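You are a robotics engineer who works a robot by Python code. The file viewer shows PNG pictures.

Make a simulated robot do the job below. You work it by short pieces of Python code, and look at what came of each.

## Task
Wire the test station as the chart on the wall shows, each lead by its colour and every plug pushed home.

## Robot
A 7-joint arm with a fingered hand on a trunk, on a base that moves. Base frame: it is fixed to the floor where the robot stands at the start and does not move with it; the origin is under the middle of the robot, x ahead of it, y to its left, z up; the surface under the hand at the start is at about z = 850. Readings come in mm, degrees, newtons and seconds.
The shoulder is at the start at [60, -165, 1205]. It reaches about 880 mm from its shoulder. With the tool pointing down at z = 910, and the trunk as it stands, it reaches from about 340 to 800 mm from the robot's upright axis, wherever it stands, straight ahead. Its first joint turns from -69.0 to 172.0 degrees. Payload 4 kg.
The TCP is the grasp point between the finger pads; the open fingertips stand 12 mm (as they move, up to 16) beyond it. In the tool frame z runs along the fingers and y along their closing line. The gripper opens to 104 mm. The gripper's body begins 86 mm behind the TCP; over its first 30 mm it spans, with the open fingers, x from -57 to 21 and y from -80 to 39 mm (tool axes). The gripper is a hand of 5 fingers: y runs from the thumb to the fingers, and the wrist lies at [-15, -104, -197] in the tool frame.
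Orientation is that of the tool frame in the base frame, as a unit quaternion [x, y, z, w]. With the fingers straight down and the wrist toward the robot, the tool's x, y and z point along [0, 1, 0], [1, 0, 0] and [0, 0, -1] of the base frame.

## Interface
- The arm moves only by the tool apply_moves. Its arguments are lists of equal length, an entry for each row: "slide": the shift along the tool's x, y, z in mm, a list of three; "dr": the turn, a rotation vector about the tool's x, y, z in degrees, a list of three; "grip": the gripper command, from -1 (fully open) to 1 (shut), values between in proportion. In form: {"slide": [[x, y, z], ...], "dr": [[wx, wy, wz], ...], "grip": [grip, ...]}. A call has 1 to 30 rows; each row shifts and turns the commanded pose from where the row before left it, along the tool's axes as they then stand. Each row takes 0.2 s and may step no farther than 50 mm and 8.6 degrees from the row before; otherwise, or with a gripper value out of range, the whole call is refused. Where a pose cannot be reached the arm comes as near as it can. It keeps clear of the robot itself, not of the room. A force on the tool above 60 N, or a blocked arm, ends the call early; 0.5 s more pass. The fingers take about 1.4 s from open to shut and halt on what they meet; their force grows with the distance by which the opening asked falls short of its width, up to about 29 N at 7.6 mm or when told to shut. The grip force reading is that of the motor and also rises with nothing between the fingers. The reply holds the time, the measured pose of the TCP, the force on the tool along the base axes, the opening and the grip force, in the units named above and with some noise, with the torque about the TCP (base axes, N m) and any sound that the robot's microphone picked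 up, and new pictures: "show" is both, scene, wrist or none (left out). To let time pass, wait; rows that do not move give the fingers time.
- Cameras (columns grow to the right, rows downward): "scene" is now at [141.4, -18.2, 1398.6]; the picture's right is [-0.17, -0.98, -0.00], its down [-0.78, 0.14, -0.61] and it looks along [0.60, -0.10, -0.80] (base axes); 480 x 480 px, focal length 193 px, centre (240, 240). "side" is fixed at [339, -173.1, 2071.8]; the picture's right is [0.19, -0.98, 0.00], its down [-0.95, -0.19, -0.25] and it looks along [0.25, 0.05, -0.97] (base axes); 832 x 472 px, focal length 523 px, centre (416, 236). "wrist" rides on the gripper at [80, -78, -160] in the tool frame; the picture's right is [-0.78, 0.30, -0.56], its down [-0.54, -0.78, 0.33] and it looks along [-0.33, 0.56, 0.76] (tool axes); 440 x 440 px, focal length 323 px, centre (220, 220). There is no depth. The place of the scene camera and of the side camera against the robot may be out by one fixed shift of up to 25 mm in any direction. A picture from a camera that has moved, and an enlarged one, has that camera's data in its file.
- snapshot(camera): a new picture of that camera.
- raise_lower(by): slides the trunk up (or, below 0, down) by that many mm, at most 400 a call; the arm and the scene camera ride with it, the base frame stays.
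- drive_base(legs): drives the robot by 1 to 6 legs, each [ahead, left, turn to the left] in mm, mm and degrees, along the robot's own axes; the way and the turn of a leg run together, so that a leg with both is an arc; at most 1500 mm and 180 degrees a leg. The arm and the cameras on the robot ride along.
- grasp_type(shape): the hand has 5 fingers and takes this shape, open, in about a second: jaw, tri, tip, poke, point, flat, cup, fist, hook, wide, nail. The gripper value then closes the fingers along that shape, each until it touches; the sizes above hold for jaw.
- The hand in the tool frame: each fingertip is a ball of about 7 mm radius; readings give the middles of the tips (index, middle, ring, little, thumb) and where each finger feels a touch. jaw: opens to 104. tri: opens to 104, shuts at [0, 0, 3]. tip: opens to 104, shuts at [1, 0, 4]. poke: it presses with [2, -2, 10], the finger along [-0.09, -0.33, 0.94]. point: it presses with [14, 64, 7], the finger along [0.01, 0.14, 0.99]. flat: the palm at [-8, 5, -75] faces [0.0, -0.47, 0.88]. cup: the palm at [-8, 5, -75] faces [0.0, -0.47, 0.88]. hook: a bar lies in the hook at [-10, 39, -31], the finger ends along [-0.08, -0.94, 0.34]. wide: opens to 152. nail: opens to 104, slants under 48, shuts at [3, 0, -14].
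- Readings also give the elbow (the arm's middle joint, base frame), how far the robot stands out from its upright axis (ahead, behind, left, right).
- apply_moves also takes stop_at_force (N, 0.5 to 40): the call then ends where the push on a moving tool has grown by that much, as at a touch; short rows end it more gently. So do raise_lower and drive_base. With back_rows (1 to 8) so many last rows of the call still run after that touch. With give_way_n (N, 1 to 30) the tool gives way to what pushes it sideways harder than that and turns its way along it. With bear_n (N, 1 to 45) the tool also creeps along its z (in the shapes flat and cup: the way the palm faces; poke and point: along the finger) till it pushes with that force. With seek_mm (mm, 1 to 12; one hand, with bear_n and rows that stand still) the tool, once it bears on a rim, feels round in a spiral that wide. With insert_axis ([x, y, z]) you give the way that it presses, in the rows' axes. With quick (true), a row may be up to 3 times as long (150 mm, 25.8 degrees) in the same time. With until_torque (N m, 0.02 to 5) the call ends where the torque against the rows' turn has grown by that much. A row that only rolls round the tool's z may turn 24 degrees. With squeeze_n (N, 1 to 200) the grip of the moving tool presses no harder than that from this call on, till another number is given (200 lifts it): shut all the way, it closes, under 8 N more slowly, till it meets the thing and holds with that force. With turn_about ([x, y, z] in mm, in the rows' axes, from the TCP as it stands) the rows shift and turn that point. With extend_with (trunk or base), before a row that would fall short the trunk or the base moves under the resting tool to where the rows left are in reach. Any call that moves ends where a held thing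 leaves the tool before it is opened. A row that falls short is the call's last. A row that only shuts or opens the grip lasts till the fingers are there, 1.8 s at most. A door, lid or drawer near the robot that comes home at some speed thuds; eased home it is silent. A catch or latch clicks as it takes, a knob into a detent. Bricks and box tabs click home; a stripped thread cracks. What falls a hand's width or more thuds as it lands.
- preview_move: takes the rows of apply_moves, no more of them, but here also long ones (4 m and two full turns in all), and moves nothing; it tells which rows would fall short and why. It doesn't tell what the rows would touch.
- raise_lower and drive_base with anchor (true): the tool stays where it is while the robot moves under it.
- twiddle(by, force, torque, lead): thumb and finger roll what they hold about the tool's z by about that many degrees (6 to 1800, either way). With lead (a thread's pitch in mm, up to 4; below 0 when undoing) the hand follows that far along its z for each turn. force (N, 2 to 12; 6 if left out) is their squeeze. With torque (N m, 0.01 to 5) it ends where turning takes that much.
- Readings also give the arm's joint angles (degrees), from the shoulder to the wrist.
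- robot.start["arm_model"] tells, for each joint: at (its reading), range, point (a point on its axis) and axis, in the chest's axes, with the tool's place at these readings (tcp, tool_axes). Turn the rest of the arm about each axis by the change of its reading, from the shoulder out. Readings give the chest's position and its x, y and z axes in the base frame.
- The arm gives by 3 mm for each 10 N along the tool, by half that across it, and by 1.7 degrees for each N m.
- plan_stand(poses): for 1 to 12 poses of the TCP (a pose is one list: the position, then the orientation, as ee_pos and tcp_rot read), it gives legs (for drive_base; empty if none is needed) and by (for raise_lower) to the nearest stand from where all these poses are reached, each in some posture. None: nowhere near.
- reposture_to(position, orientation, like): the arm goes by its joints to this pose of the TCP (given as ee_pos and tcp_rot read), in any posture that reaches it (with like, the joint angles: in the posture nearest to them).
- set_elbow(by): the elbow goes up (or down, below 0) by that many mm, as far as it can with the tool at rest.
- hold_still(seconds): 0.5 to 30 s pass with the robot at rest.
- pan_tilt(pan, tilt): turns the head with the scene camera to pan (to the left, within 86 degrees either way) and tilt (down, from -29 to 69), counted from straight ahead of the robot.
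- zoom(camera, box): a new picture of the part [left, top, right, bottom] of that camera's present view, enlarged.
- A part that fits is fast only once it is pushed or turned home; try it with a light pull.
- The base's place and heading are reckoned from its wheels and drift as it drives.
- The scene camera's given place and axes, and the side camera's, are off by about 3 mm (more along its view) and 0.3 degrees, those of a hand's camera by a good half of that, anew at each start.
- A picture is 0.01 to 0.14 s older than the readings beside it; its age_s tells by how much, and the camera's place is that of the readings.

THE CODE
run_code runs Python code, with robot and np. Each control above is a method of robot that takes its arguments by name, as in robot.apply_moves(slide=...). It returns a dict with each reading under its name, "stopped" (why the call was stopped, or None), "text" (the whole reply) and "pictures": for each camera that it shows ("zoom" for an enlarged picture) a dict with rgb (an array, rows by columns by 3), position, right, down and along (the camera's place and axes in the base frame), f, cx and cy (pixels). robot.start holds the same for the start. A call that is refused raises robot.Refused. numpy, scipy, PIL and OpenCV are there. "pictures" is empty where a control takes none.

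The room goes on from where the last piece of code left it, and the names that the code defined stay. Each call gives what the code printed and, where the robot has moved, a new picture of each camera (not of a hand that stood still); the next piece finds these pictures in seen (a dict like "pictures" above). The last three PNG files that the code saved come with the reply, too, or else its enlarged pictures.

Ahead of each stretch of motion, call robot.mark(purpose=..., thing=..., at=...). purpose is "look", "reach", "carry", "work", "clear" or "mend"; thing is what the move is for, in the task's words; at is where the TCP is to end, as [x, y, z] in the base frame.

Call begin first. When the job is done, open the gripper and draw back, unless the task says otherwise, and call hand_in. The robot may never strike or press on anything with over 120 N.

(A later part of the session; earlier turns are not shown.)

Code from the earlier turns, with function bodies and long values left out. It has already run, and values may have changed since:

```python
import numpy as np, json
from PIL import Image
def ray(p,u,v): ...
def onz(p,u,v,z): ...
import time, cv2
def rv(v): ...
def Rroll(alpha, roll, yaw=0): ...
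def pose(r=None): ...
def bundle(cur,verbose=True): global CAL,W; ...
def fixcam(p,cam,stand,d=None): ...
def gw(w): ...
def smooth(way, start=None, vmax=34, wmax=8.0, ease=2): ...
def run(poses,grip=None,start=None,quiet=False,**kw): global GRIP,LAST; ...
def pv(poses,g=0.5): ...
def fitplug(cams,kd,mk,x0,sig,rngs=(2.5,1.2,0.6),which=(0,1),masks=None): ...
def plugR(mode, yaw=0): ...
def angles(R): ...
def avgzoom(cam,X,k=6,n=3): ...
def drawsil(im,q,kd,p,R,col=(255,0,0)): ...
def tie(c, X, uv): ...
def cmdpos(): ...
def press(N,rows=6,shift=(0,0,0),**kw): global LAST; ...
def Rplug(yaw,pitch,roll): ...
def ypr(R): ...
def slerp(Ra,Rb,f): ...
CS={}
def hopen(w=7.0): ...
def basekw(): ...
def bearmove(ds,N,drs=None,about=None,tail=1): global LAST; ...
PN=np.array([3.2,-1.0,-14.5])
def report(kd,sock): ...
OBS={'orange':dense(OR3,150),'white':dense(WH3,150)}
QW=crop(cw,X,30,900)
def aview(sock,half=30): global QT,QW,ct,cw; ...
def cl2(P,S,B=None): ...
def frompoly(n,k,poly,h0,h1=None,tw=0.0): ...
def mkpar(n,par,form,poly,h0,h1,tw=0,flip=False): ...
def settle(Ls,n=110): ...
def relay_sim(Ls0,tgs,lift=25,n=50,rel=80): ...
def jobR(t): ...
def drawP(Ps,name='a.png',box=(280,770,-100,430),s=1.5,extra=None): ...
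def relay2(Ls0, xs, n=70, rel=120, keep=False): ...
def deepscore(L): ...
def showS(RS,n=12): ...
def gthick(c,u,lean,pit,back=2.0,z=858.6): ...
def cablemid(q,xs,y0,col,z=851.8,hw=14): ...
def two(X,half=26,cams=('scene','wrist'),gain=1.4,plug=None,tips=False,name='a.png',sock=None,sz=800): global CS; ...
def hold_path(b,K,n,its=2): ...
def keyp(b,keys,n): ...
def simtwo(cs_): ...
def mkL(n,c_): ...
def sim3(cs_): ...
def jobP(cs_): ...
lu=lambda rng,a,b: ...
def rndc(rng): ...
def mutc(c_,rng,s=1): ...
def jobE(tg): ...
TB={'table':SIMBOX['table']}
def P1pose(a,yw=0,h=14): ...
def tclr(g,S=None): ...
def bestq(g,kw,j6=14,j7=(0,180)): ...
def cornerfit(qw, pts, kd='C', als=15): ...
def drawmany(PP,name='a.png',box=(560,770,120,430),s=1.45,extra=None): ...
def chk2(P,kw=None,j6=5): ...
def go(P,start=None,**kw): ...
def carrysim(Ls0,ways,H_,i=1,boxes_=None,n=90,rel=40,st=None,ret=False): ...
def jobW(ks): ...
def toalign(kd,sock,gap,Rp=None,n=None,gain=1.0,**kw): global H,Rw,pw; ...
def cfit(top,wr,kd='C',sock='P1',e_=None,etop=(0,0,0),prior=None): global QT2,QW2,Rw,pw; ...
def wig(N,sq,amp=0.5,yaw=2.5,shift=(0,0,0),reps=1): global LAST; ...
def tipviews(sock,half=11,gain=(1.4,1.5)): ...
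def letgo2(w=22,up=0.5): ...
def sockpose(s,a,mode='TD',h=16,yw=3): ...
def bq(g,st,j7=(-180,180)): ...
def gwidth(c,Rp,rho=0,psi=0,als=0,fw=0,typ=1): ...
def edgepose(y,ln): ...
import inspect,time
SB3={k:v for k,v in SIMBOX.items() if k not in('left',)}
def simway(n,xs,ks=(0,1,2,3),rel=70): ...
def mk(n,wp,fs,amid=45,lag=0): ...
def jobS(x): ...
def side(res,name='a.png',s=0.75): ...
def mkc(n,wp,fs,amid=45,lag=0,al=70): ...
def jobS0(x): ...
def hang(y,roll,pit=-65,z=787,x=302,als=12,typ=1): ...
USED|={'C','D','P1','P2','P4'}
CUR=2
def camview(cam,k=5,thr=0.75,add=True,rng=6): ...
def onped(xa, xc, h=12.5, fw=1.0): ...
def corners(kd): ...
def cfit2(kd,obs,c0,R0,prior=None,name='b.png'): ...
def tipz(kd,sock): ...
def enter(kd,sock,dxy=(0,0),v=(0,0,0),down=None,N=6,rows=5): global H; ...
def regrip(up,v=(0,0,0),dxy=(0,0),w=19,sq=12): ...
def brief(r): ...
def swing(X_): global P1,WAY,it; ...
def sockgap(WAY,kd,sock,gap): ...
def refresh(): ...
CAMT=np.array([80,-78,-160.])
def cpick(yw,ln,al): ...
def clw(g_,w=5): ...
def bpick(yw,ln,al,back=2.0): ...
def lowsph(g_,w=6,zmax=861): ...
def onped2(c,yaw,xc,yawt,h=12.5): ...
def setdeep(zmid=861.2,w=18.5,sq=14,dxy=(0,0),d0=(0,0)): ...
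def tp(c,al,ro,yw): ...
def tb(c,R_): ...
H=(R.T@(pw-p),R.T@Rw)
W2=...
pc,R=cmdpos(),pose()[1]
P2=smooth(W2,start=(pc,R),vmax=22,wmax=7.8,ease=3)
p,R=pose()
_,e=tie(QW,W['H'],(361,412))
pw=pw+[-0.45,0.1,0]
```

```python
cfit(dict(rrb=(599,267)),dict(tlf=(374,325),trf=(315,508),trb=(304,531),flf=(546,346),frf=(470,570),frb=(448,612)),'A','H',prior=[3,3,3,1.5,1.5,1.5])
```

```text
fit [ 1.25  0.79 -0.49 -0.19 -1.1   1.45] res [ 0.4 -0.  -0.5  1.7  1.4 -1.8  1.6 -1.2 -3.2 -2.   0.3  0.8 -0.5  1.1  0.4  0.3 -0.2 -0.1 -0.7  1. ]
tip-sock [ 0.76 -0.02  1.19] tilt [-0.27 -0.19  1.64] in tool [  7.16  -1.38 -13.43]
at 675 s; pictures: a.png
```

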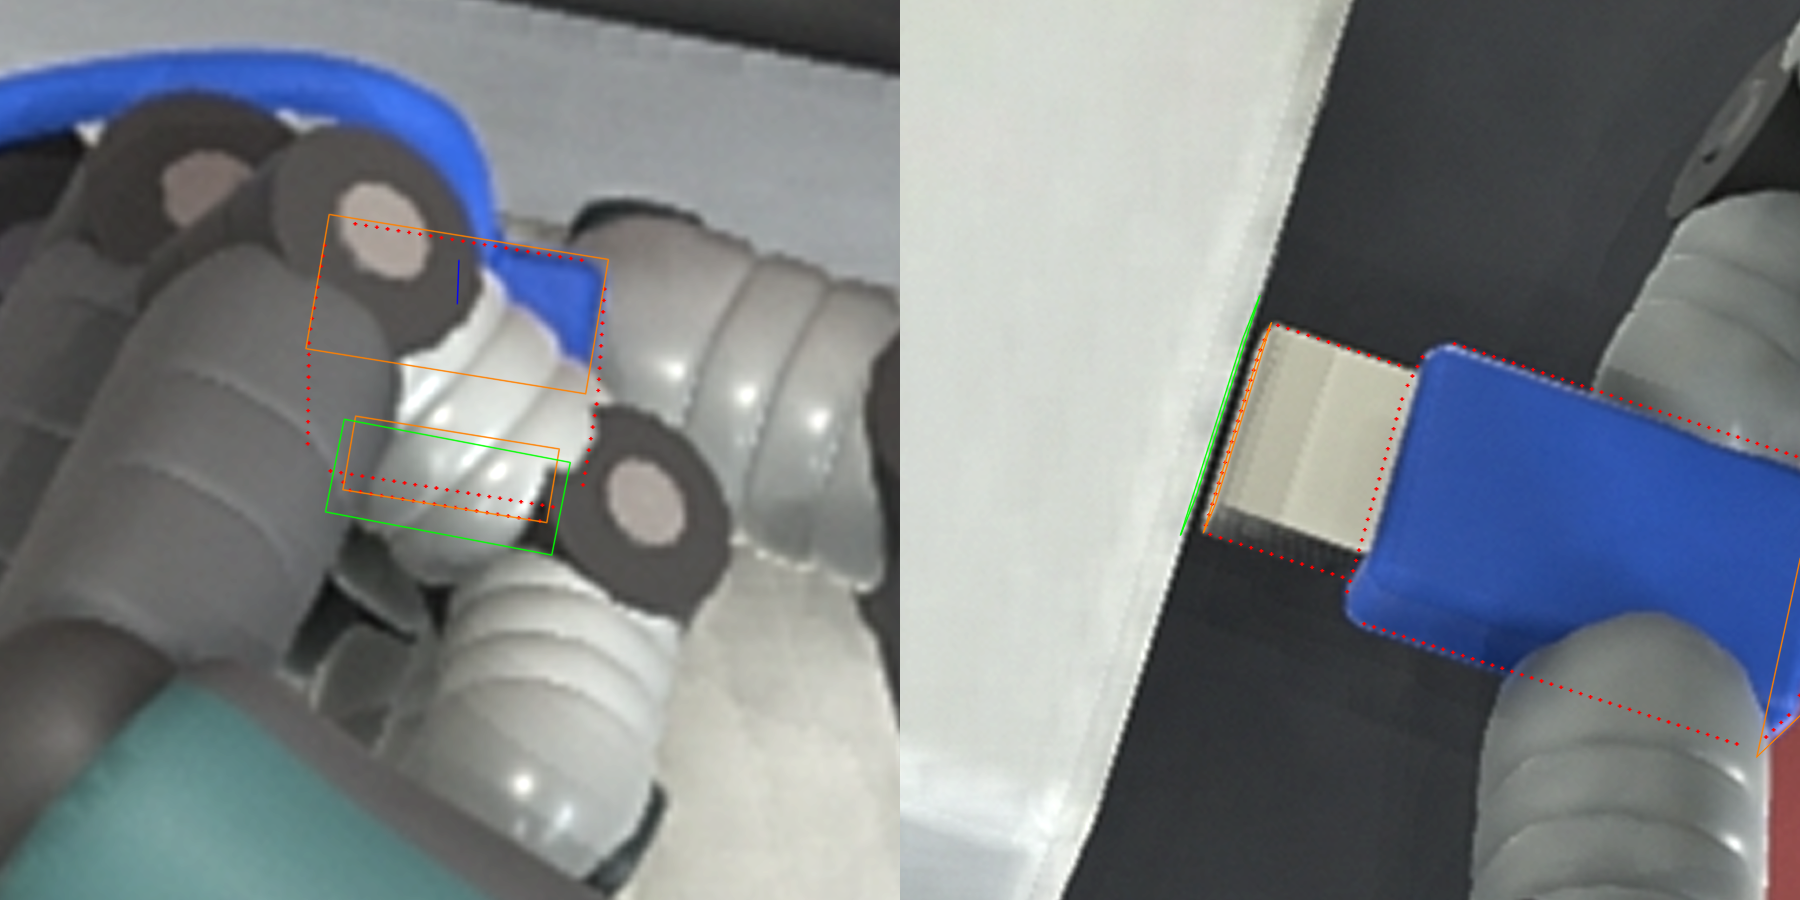

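```python
r=enter('A','H',dxy=(-0.7,0.0),v=(0,0,-1.2),N=7); aview('H',26)
```

```text
t 680.7 p [671.1, -120.7, 917.5] F [-0.2, 1.2, 1.8] T [-0.02, 0.02, 0.0] w 8.1 ff 13.2 q [61, 67, -79, 61, 10, 26, -4] el [187, -284, 1092]
   > touch: [[3.2, 6.5, -14.7], -, -, -, [1.5, -9.5, -14.8]]
   > joints allow a turn about the tool's z of: [360.0, -200.0]
   tips [2.9, 11.0, -14.2] [0.5, -11.7, -14.5]
   err [-0.72 -1.02  0.02] [-0.06  0.04  0.31]
tip [-2.   -2.26 -1.79]
t 681.9 p [672.2, -120.2, 915.0] F [0.0, 1.8, 4.7] T [0.04, 0.06, -0.03] w 8.0 ff 14.0 q [60, 67, -78, 61, 11, 26, -5] el [188, -284, 1090]
   > mean force: [0.47, 0.43, 3.81]
   > touch: [[2.7, 7.7, -14.3], -, -, -, [1.5, -9.4, -14.2]]
   > joints allow a turn about the tool's z of: [360.0, -200.0]
   tips [2.9, 11.2, -12.7] [0.5, -11.7, -14.5]
tip [-0.86 -1.51 -4.33]
at 682 s; pictures: scene, wrist, side, a.png
```

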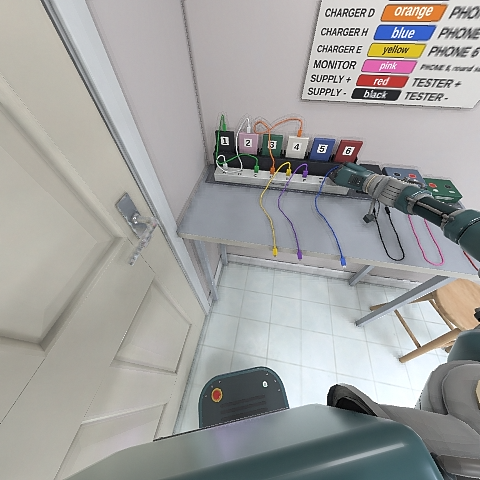

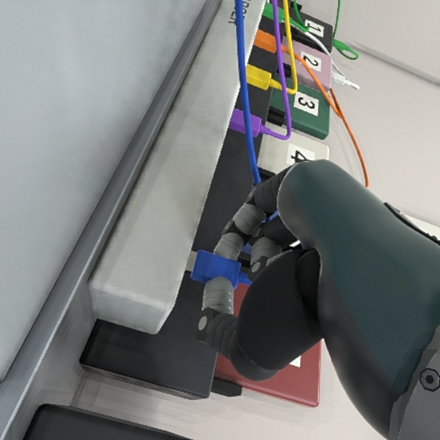

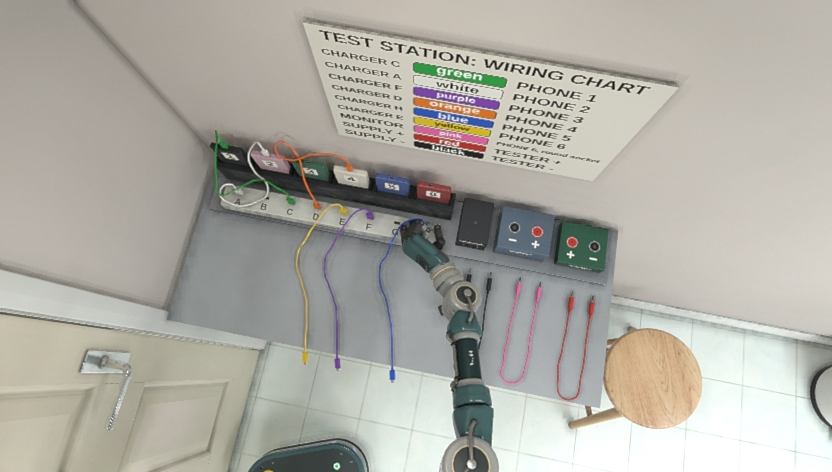

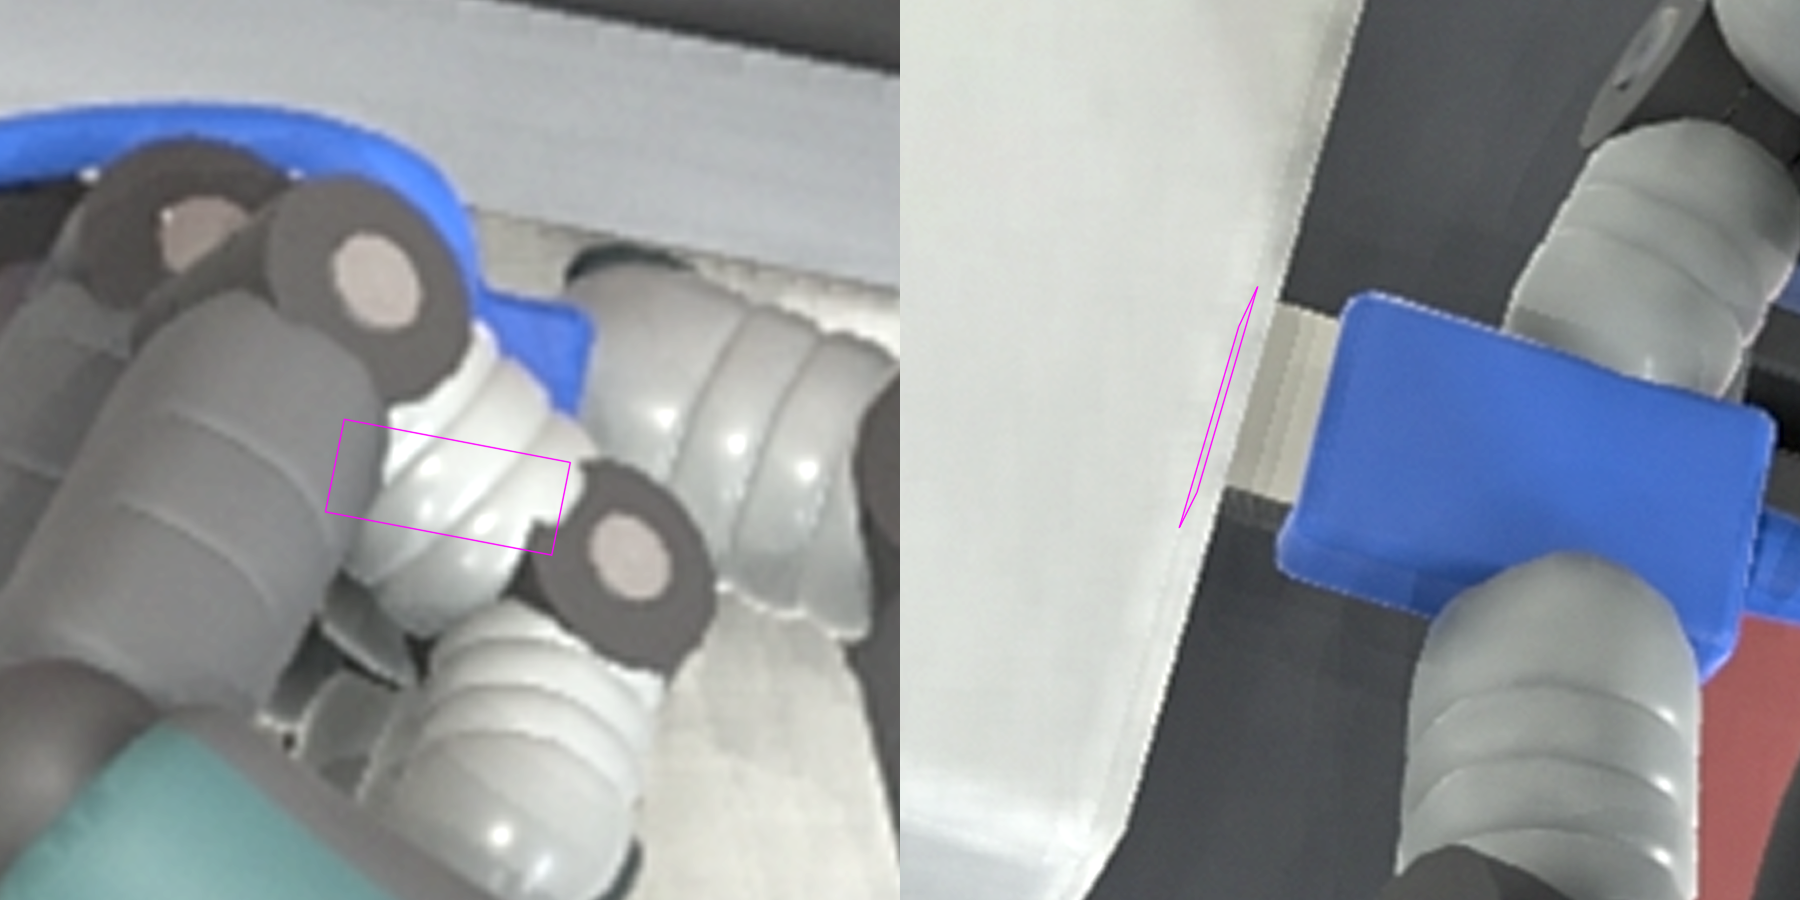

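```python
r=bearmove([(0.15,0,0)]*3,9,drs=[(0,1.2,0)]*3,about=PN,tail=1); print(np.round(angles(pose()[1])),pose()[0]+pose()[1]@CAMT)
r=press(16,rows=8,shift=(0,0,-1),squeeze_n=19); aview('H',26)
```

```text
t 683.0 p [673.3, -120.0, 912.0] F [0.7, 1.1, 8.1] T [0.0, 0.06, -0.02] w 8.0 ff 12.9 q [64, 66, -83, 60, 7, 26, 2] el [195, -281, 1097]
   > touch: [[2.7, 7.1, -13.8], -, -, -, [0.3, -8.8, -15.6]]
   > joints allow a turn about the tool's z of: [360.0, -200.0]
   tips [2.9, 11.2, -12.7] [-0.2, -12.6, -16.7]
[ 22. -84.   2.] [ 494.93 -196.08  890.09]
t 684.8 p [671.7, -119.0, 905.7] F [0.5, 0.7, 14.0] T [-0.02, 0.19, 0.0] w 8.1 ff 19.5 q [63, 66, -82, 59, 8, 27, 1] el [198, -277, 1092]
   > mean force: [0.39, 1.13, 12.06]
   > touch: [[2.9, 7.0, -13.5], -, -, -, [-0.2, -7.5, -15.8]]
   > joints allow a turn about the tool's z of: [360.0, -200.0]
   > heard: snap
   tips [2.6, 10.9, -14.8] [-1.3, -10.6, -16.6]
at 685 s; pictures: scene, wrist, side, a.png
```

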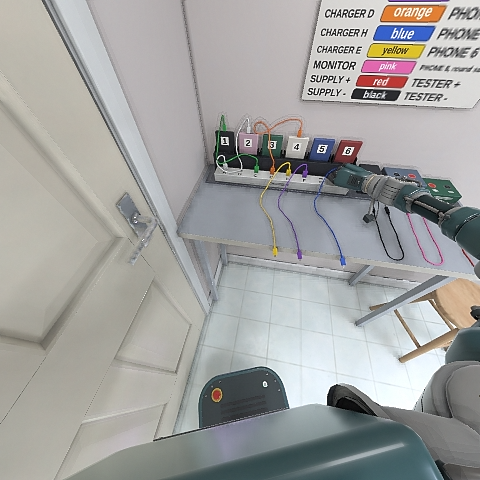

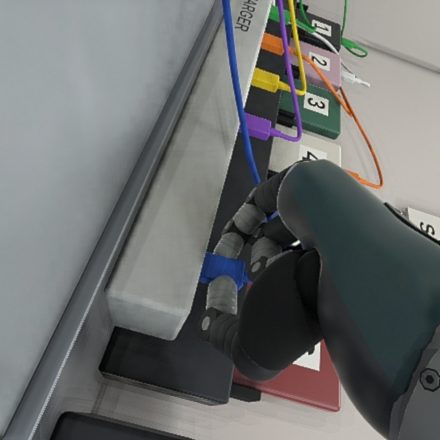

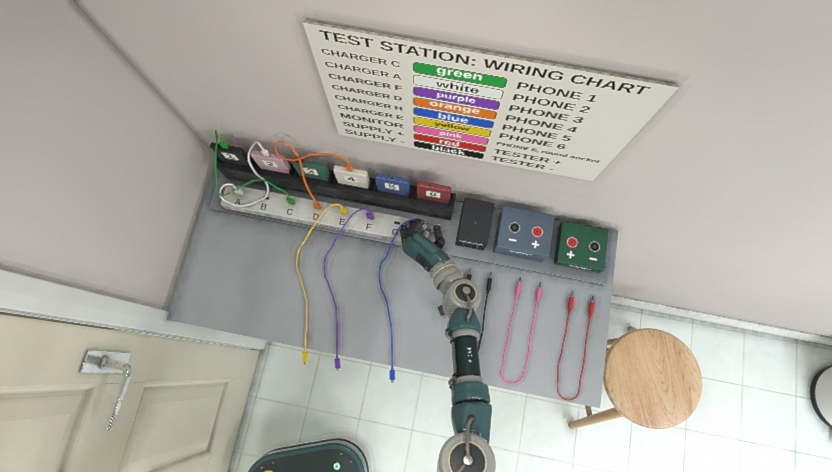

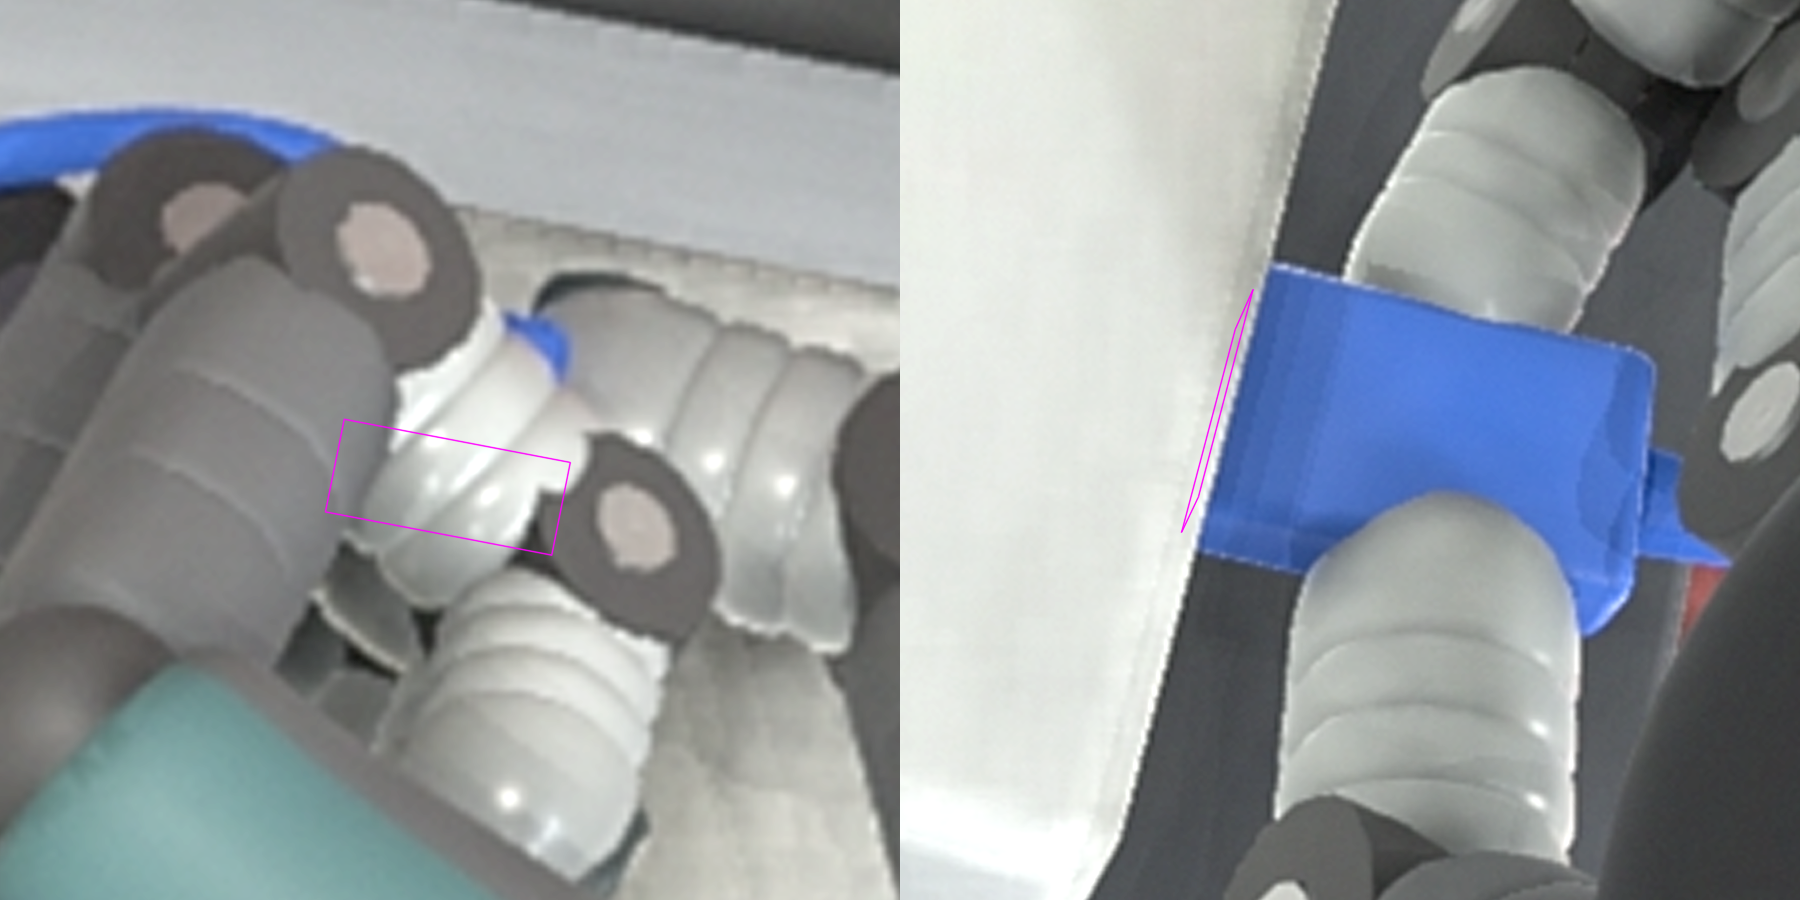

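```python
USED.add('H')
robot.mark(purpose='clear',thing='blue big plug in charger H',at=(pose()[0]+[-55,-10,25]).tolist())
letgo2(22); print(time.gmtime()[3:5])
def hangview(X,half=26,cams=('side','scene'),name='a.png',gain=1.2): two(np.array(X,float),half,cams=cams,gain=gain,name=name)
cs_=fixcam(seen['side'],'side',CUR); cc_=fixcam(seen['scene'],'scene',CUR)
def tri(obs):
    A=np.zeros((3,3)); b=np.zeros(3)
    for c,uv in obs: o,d=ray(c,*uv); M=np.eye(3)-np.outer(d,d); A+=M; b+=M@o
    return np.linalg.solve(A,b)
XH={n:tri([(cs_,a),(cc_,b)]) for n,a,b in [('yellow',(305.5,358),(275.5,250.5)),('purple',(337.5,364),(299,255)),('blue',(392,376),(343,261))]}; print(XH)
hangview(XH['purple'])
```

```text
unloaded [0.6, -0.5, 4.3]
t 687.2 p [671.8, -118.8, 906.3] F [-0.6, -1.2, 0.4] T [-0.02, -0.01, 0.01] w 23.2 ff 0.1 q [64, 66, -82, 60, 7, 26, 2] el [193, -280, 1096]
   > mean force: [-0.15, -0.33, 1.08]
   > joints allow a turn about the tool's z of: [360.0, -200.0]
   tips [2.8, 18.9, -14.2] [2.6, -19.4, -14.9]
(14, 47)
{'yellow': array([318.95,  86.9 , 854.27]), 'purple': array([320.24,  14.02, 846.58]), 'blue': array([ 318.61, -113.1 ,  851.25])}
at 687 s; pictures: scene, wrist, side, a.png
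```

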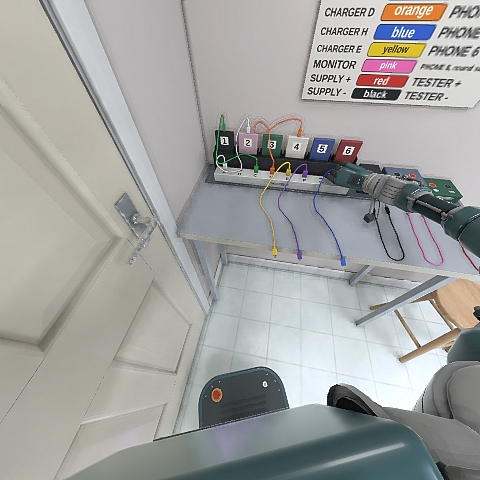

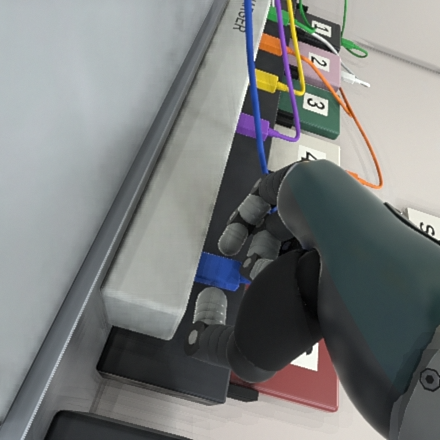

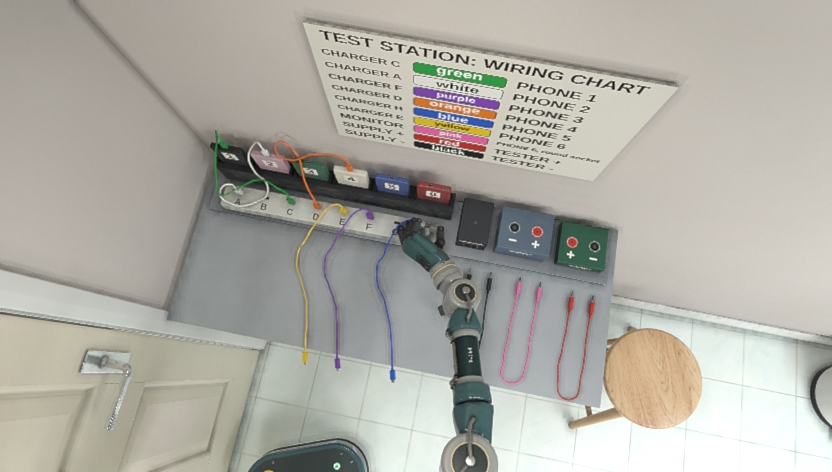

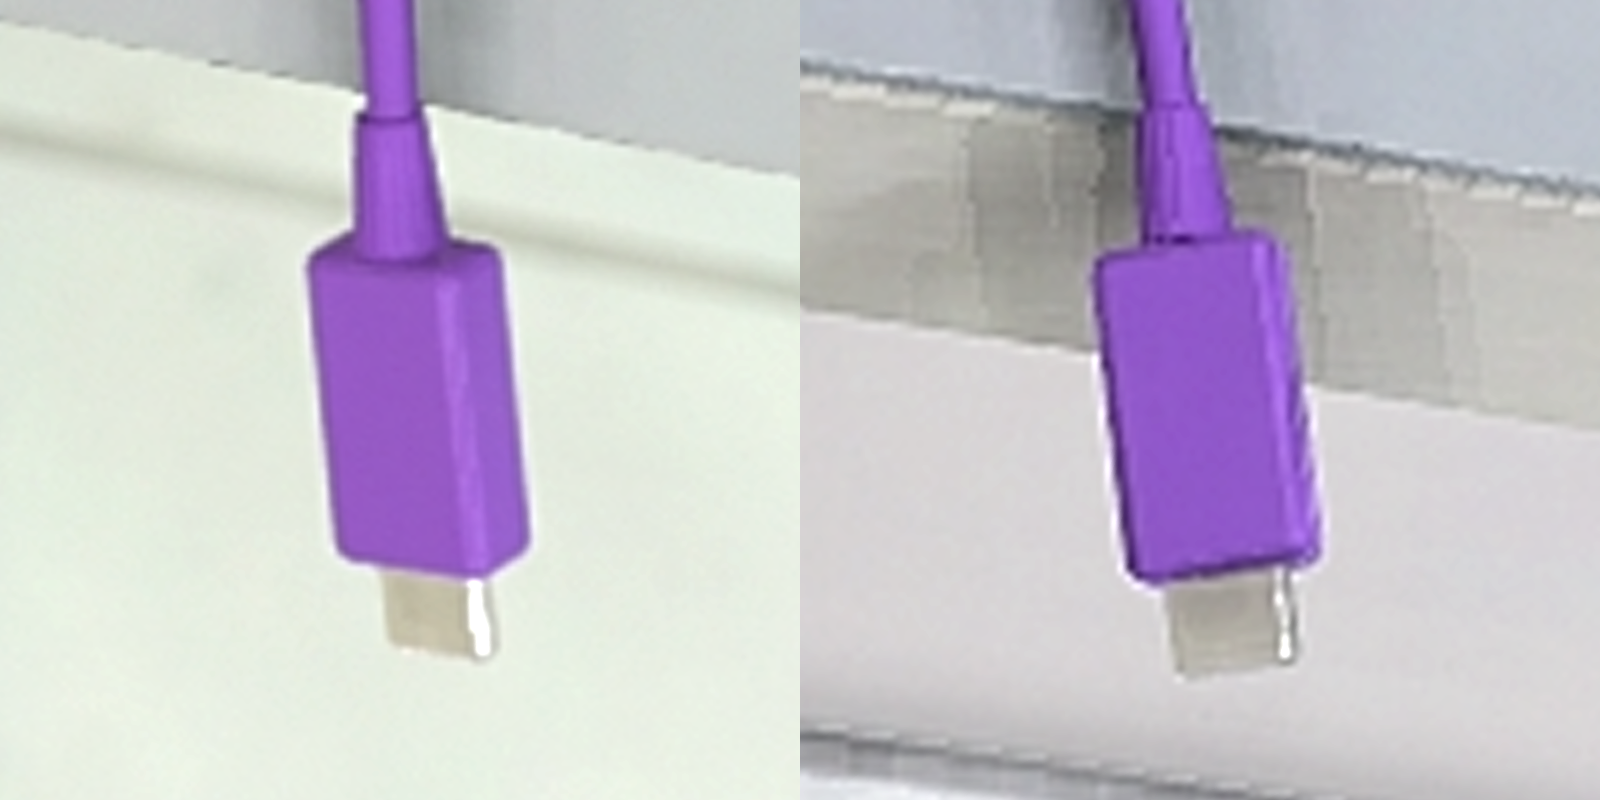

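```python
HP={}
HP['purple']=cfit2('C',dict(side=dict(rlf=(312,261),rrf=(440,272),rrb=(498,251),flf=(340,555),frf=(482,572),frb=(527,545),tlf=(392,647),trf=(485,656)),scene=dict(rlf=(296,263),rrf=(450,246),flf=(330,577),frf=(492,558),frb=(521,555),tlf=(380,677),trf=(490,662))),XH['purple'],Rplug(-170,-20,25))
def autofit(n,x0,R0,kd='C',cams=('side','scene'),name='a.png'):
    cs=[fixcam(avgzoom(c,x0,6 if c!='wrist' else 3.5,2),c,CUR) for c in cams]; mk_=lambda x:(x0+x[:3],rv(np.radians(x[3:]))@R0)
    x,fr,Qs=fitplug(cs,kd,mk_,np.zeros(6),np.array([5,5,5,15,15,15.]),rngs=(3,2,1.2,0.6)); o=[]
    for q in Qs: im=cv2.convertScaleAbs(q['rgb'],alpha=1.2); drawsil(im,q,kd,*mk_(x)); o.append(im)
    Image.fromarray(np.hstack(o)).save(name); c,R_=mk_(x); print(n,c,ypr(R_),round(fr,2)); return c,R_
HP['yellow']=autofit('yellow',XH['yellow'],HP['purple'][1],name='a.png'); HP['blue']=autofit('blue',XH['blue'],HP['purple'][1],name='c.png')
```

```text
fit [ 0.32 -0.92 -2.03 -5.57 -3.21  2.47] res [-2.4 -3.3 -0.   0.5  0.1 -3.1  0.3 -0.3 -2.2  2.   2.1  0.1 -0.6 -2.4 -0.4  0.2 -1.2 -0.   2.8 -3.5  0.8  1.9  2.4 -0.5 -0.2  3.8 -1.   1.1  1.1  0.1]
c [320.56  13.1  844.55] [-165.  -22.   32.] in tool [ 200.94  125.38 -297.46]
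yellow [320.16  88.33 845.86] [-170.  -18.   33.] 0.86
blue [ 320.58 -114.64  845.85] [-167.  -18.   35.] 0.81
at 687 s; pictures: b.png, a.png, c.png
```

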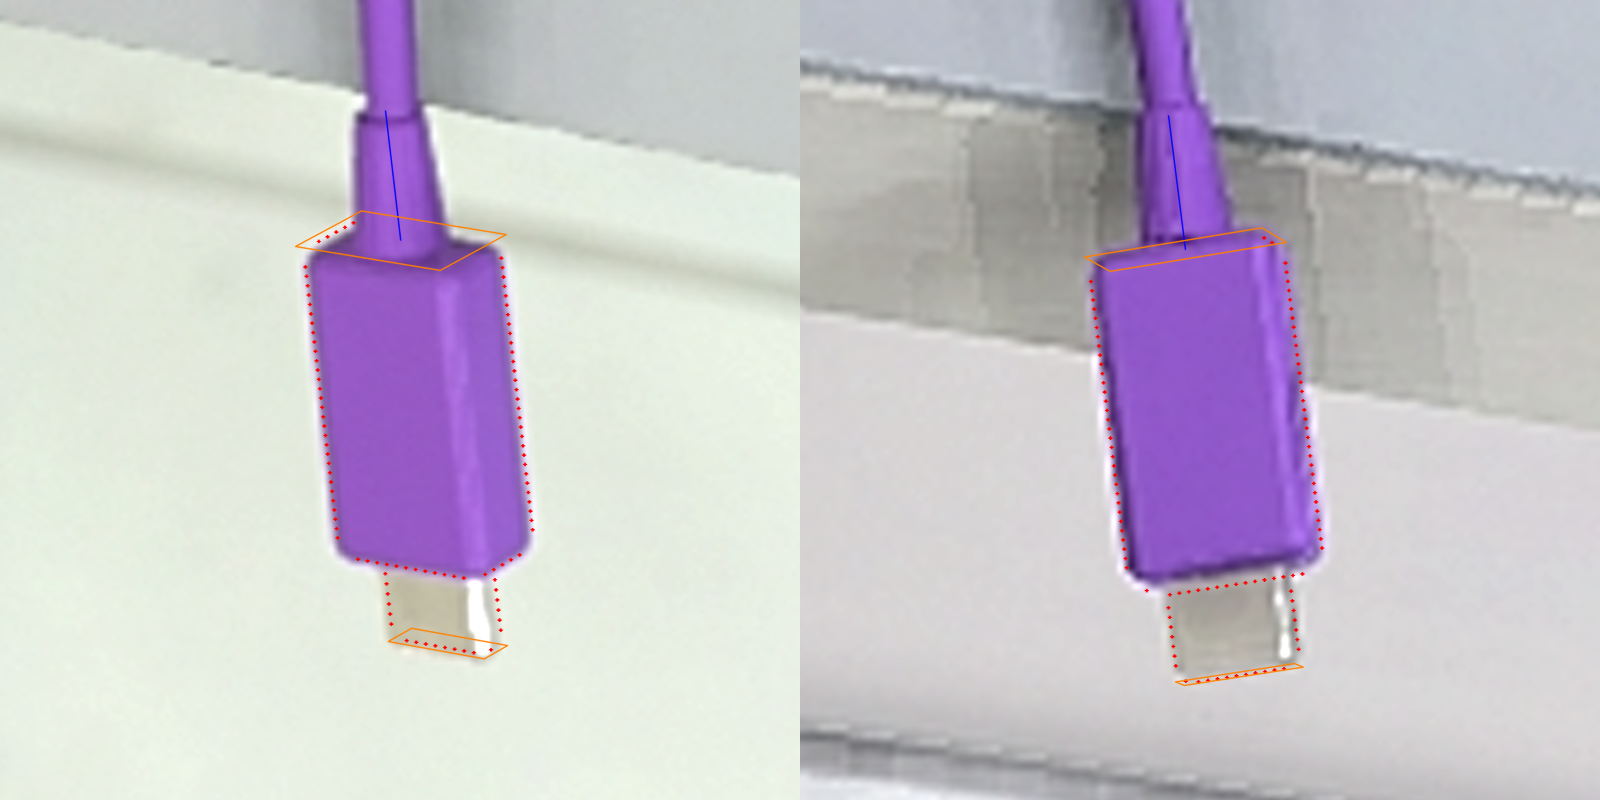

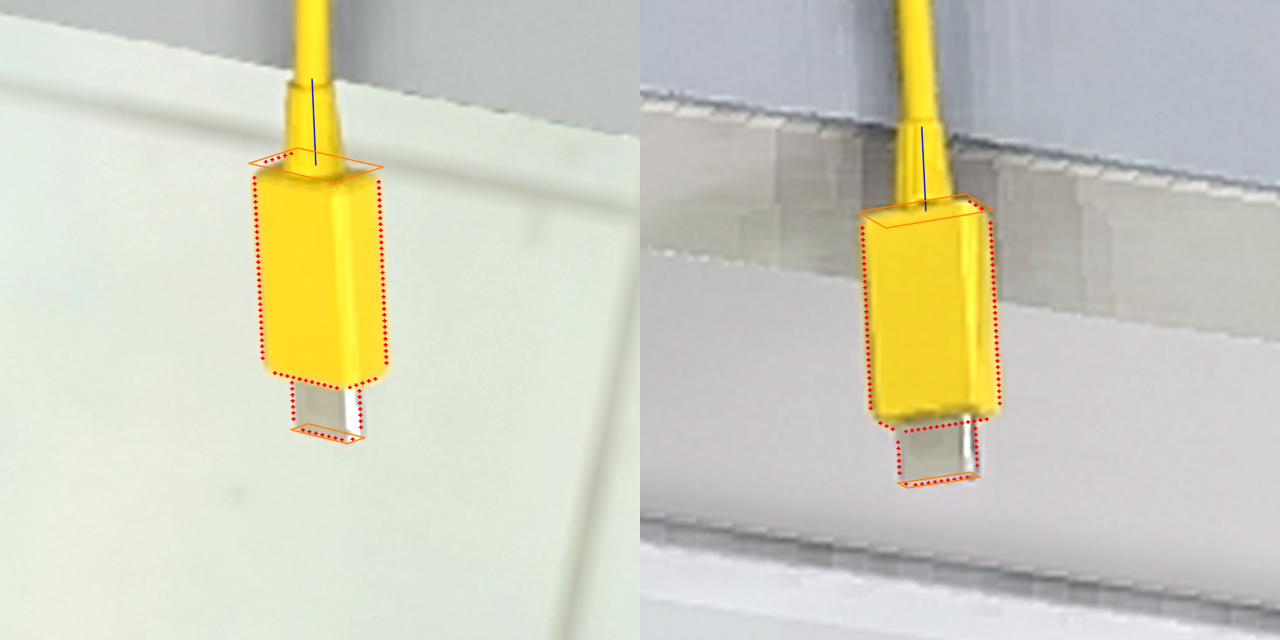

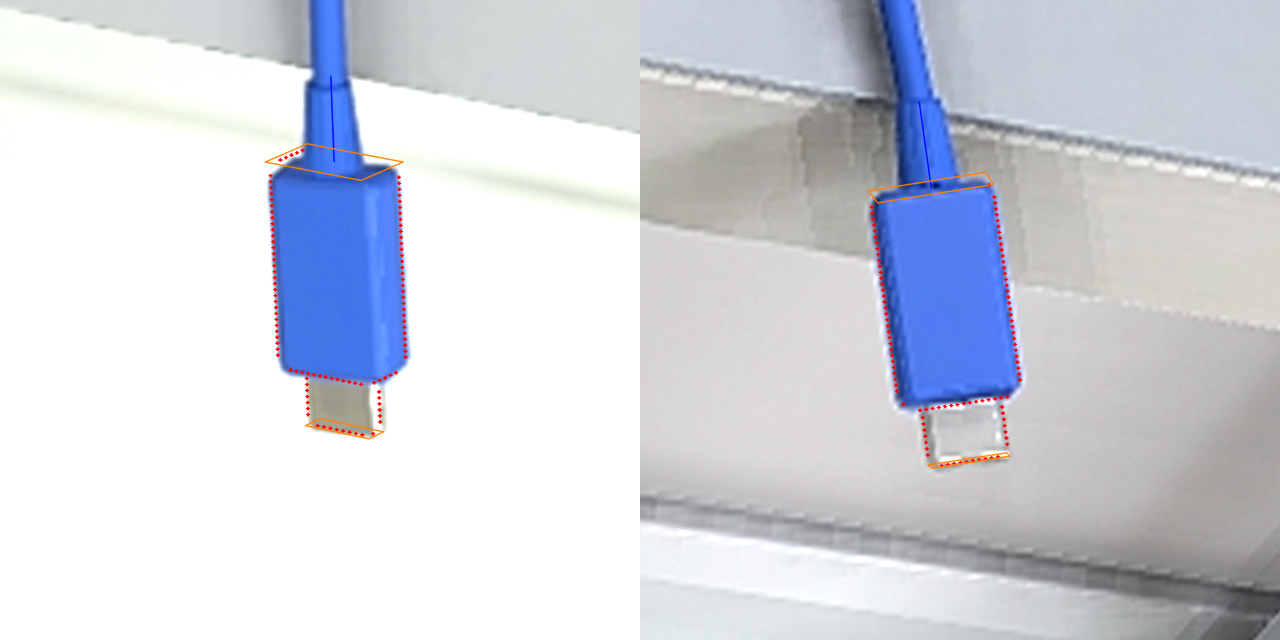

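```python
print([onz(CS['side'][1],u,v,850).round(1) for u,v in [(100,40),(700,155)]])
TB['table']=(np.array([339.,-580,815]),np.array([758,434,850.2]))
stc=(-158,88,20.5,-40); So=hopen(5)
for n in ('purple','yellow'):
  c,Rp=HP[n]
  for typ in (1,-1):
    for rho in (0,-12,-24):
        o=[]
        for als in (-10,0,10):
            g_=gwidth(c,Rp,rho,0,als,-1.5,typ); b_=[bq(g_,stc[:3]+(dz,)) for dz in (-40,80)]; o.append((als,np.round(angles(g_[1])).astype(int).tolist(),tclr(g_,So),[int(b[0]) for b in b_]))
        print(n,typ,rho,o)
g_=gwidth(*HP['purple'],-12,0,0,-1.5,1); print(bq(g_,stc),bq(g_,stc[:3]+(80,))); g_=gwidth(*HP['purple'],-12,0,0,-1.5,-1); print(bq(g_,stc))
```

```text
[array([339.4,  37.5, 850. ]), array([339.6,  -2.6, 850. ])]
purple 1 0 [(-10, [48, -128, -29], 4.0, [12, 9]), (0, [55, -137, -40], 0.2, [16, 20]), (10, [61, -149, -56], -3.3, [21, 29])]
purple 1 -12 [(-10, [54, -114, -13], 5.9, [14, 27]), (0, [63, -122, -23], 3.8, [18, 31]), (10, [70, -137, -40], -0.2, [23, 35])]
purple 1 -24 [(-10, [58, -95, 7], -0.0, [19, 33]), (0, [68, -97, 4], -0.1, [23, 36]), (10, [77, -104, -4], -0.1, [28, 40])]
purple -1 0 [(-10, [43, 47, -36], 8.6, [0, 2]), (0, [49, 38, -47], 8.4, [3, 5]), (10, [54, 26, -61], 8.2, [4, 6])]
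purple -1 -12 [(-10, [51, 58, -23], 8.5, [4, 7]), (0, [59, 49, -34], 8.7, [7, 9]), (10, [65, 33, -50], 8.8, [9, 11])]
purple -1 -24 [(-10, [56, 75, -5], 5.3, [8, 12]), (0, [66, 68, -13], 5.0, [12, 14]), (10, [74, 52, -28], 4.6, [13, 16])]
yellow 1 0 [(-10, [50, -134, -38], 0.8, [17, 9]), (0, [56, -143, -51], -2.9, [20, 17]), (10, [60, -157, -68], -6.2, [17, 22])]
yellow 1 -12 [(-10, [57, -119, -23], 4.4, [16, 16]), (0, [65, -130, -35], 0.4, [21, 27]), (10, [71, -149, -56], -3.5, [25, 33])]
yellow 1 -24 [(-10, [61, -98, -1], 3.9, [18, 32]), (0, [71, -103, -7], 3.9, [23, 35]), (10, [80, -119, -23], 2.2, [28, 40])]
yellow -1 0 [(-10, [44, 41, -45], 6.9, [1, 3]), (0, [50, 32, -57], 6.7, [3, 5]), (10, [54, 19, -72], 5.8, [3, 5])]
yellow -1 -12 [(-10, [53, 53, -32], 9.6, [7, 8]), (0, [60, 41, -45], 9.8, [8, 10]), (10, [65, 24, -64], 9.7, [9, 11])]
yellow -1 -24 [(-10, [59, 70, -14], 8.6, [11, 14]), (0, [68, 60, -25], 8.4, [14, 16]), (10, [76, 38, -47], 8.1, [14, 17])]
(np.float64(18.723510660833654), [1, 31, 6, 125, -131, 94, 113], [42, -201, 875]) (np.float64(31.397932328337504), [-7, 40, -8, 113, -132, 66, 113], [22, -251, 1022])
(np.float64(7.677278522122776), [96, 24, -139, 114, -107, 107, 26], [297, -53, 1186])
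at 687 s; pictures: none, as the robot has not moved
```

```python
def plugpts(c,R_,n=60): return np.array([c+R_@[s,w,0] for s in np.linspace(-20,17,12) for w in(-3,0,3)]+[np.r_[c[:2]-R_[:2,0]/np.linalg.norm(R_[:2,0])*s,852] for s in np.linspace(20,140,25)])
OBS0=dict(OBS); OBS={k:plugpts(*HP[k]) for k in('yellow','blue')}
gG=gwidth(*HP['purple'],-9,0,3,-3,1); print(np.round(angles(gG[1])),tclr(gG,So),cl2([gG],So,TB))
p,R=pose(); pc=cmdpos(); zt=gG[1][:,2]; pre=(gG[0]-zt*24+[-3,0,0],gG[1])
Pa=[(pc+[0,0,4],R),(pc+[-4,0,8],R),(pc+[-14,0,11],R)]
P=smooth([(pc+[-55,-10,28],R),(np.array([470,-80,985.]),Rroll(40,-100,-5)),(gG[0]-zt*80+[-2,0,0],slerp(gG[1],Rroll(45,-105,-10),0.2)),pre],start=Pa[-1],vmax=32)
print(len(P),pv(Pa+P),cl2(P[2:],So,SB3),[int(bq(x,stc)[0]) for x in P[::3]],pv(Pa+P+[gG]))
```

```text
[  63. -130.  -32.] 0.4 {'table': (0.4, 0, [-12, 32, -28]), 'yellow': (8.7, 0, [3, 47, -38])}
18 every row is in reach {} [64, 54, 34, 20, 8, 10] every row is in reach
at 687 s; pictures: scene, wrist, side
```

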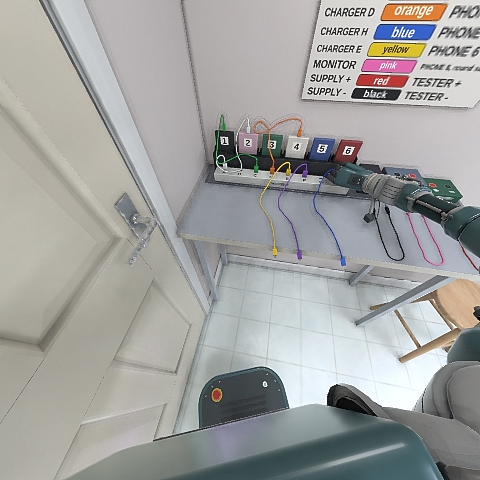

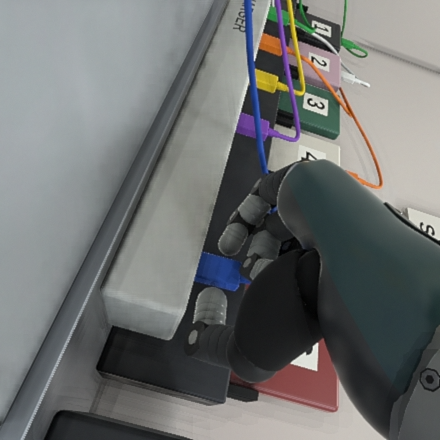

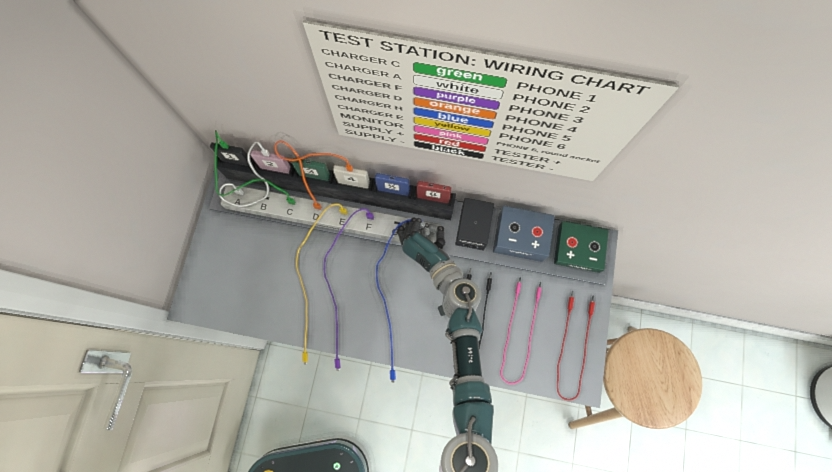

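```python
gG=gwidth(*HP['purple'],-12,0,0,-3,1); print(np.round(angles(gG[1])),cl2([gG],So,TB))
zt=gG[1][:,2]; pre=(gG[0]-zt*22+[-2,0,0],gG[1])
P=smooth([(pc+[-55,-10,28],R),(np.array([470,-80,985.]),Rroll(40,-100,-5)),(gG[0]-zt*80+[-2,0,0],slerp(gG[1],Rroll(45,-105,-10),0.2)),pre],start=Pa[-1],vmax=32,ease=3)
r=run(Pa+P[:3],start=(pc,R))
robot.mark(purpose='reach',thing='purple lead, small plug',at=gG[0].tolist())
r=go(P[3:],start=P[2],grip=gw(23)); two(HP['purple'][0],34,cams=('side','scene','wrist'),gain=1.2,tips=True,plug=('C',)+HP['purple'],sz=620)
```

```text
[  63. -122.  -23.] {'table': (2.8, 0, [-12, 32, -28]), 'yellow': (10.6, 0, [3, 47, -38])}
t 689.6 p [616.9, -131.0, 932.1] F [0.3, 0.3, -0.2] T [-0.01, 0.01, -0.02] w 22.6 ff 0.1 q [60, 78, -79, 78, 10, 20, 0] el [146, -321, 1120]
   > joints allow a turn about the tool's z of: [360.0, -200.0]
   tips [1.6, 19.0, -14.1] [2.6, -19.4, -14.9]
   err [ 1.13 -1.48  0.08] [ 0.03 -0.03 -0.  ]
t 693.8 p [321.4, 17.8, 853.6] F [0.0, -0.2, 0.6] T [0.03, 0.0, 0.01] w 23.4 ff 0.0 q [75, 80, -95, 129, -115, 46, 150] el [142, -329, 1137]
   > joints allow a turn about the tool's z of: [10.0, -250.0]
   tips [1.7, 19.5, -14.0] [2.6, -19.4, -14.9]
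   err [0.5  1.09 0.25] [-0.02 -0.23 -0.29]
at 694 s; pictures: scene, wrist, side, a.png
```

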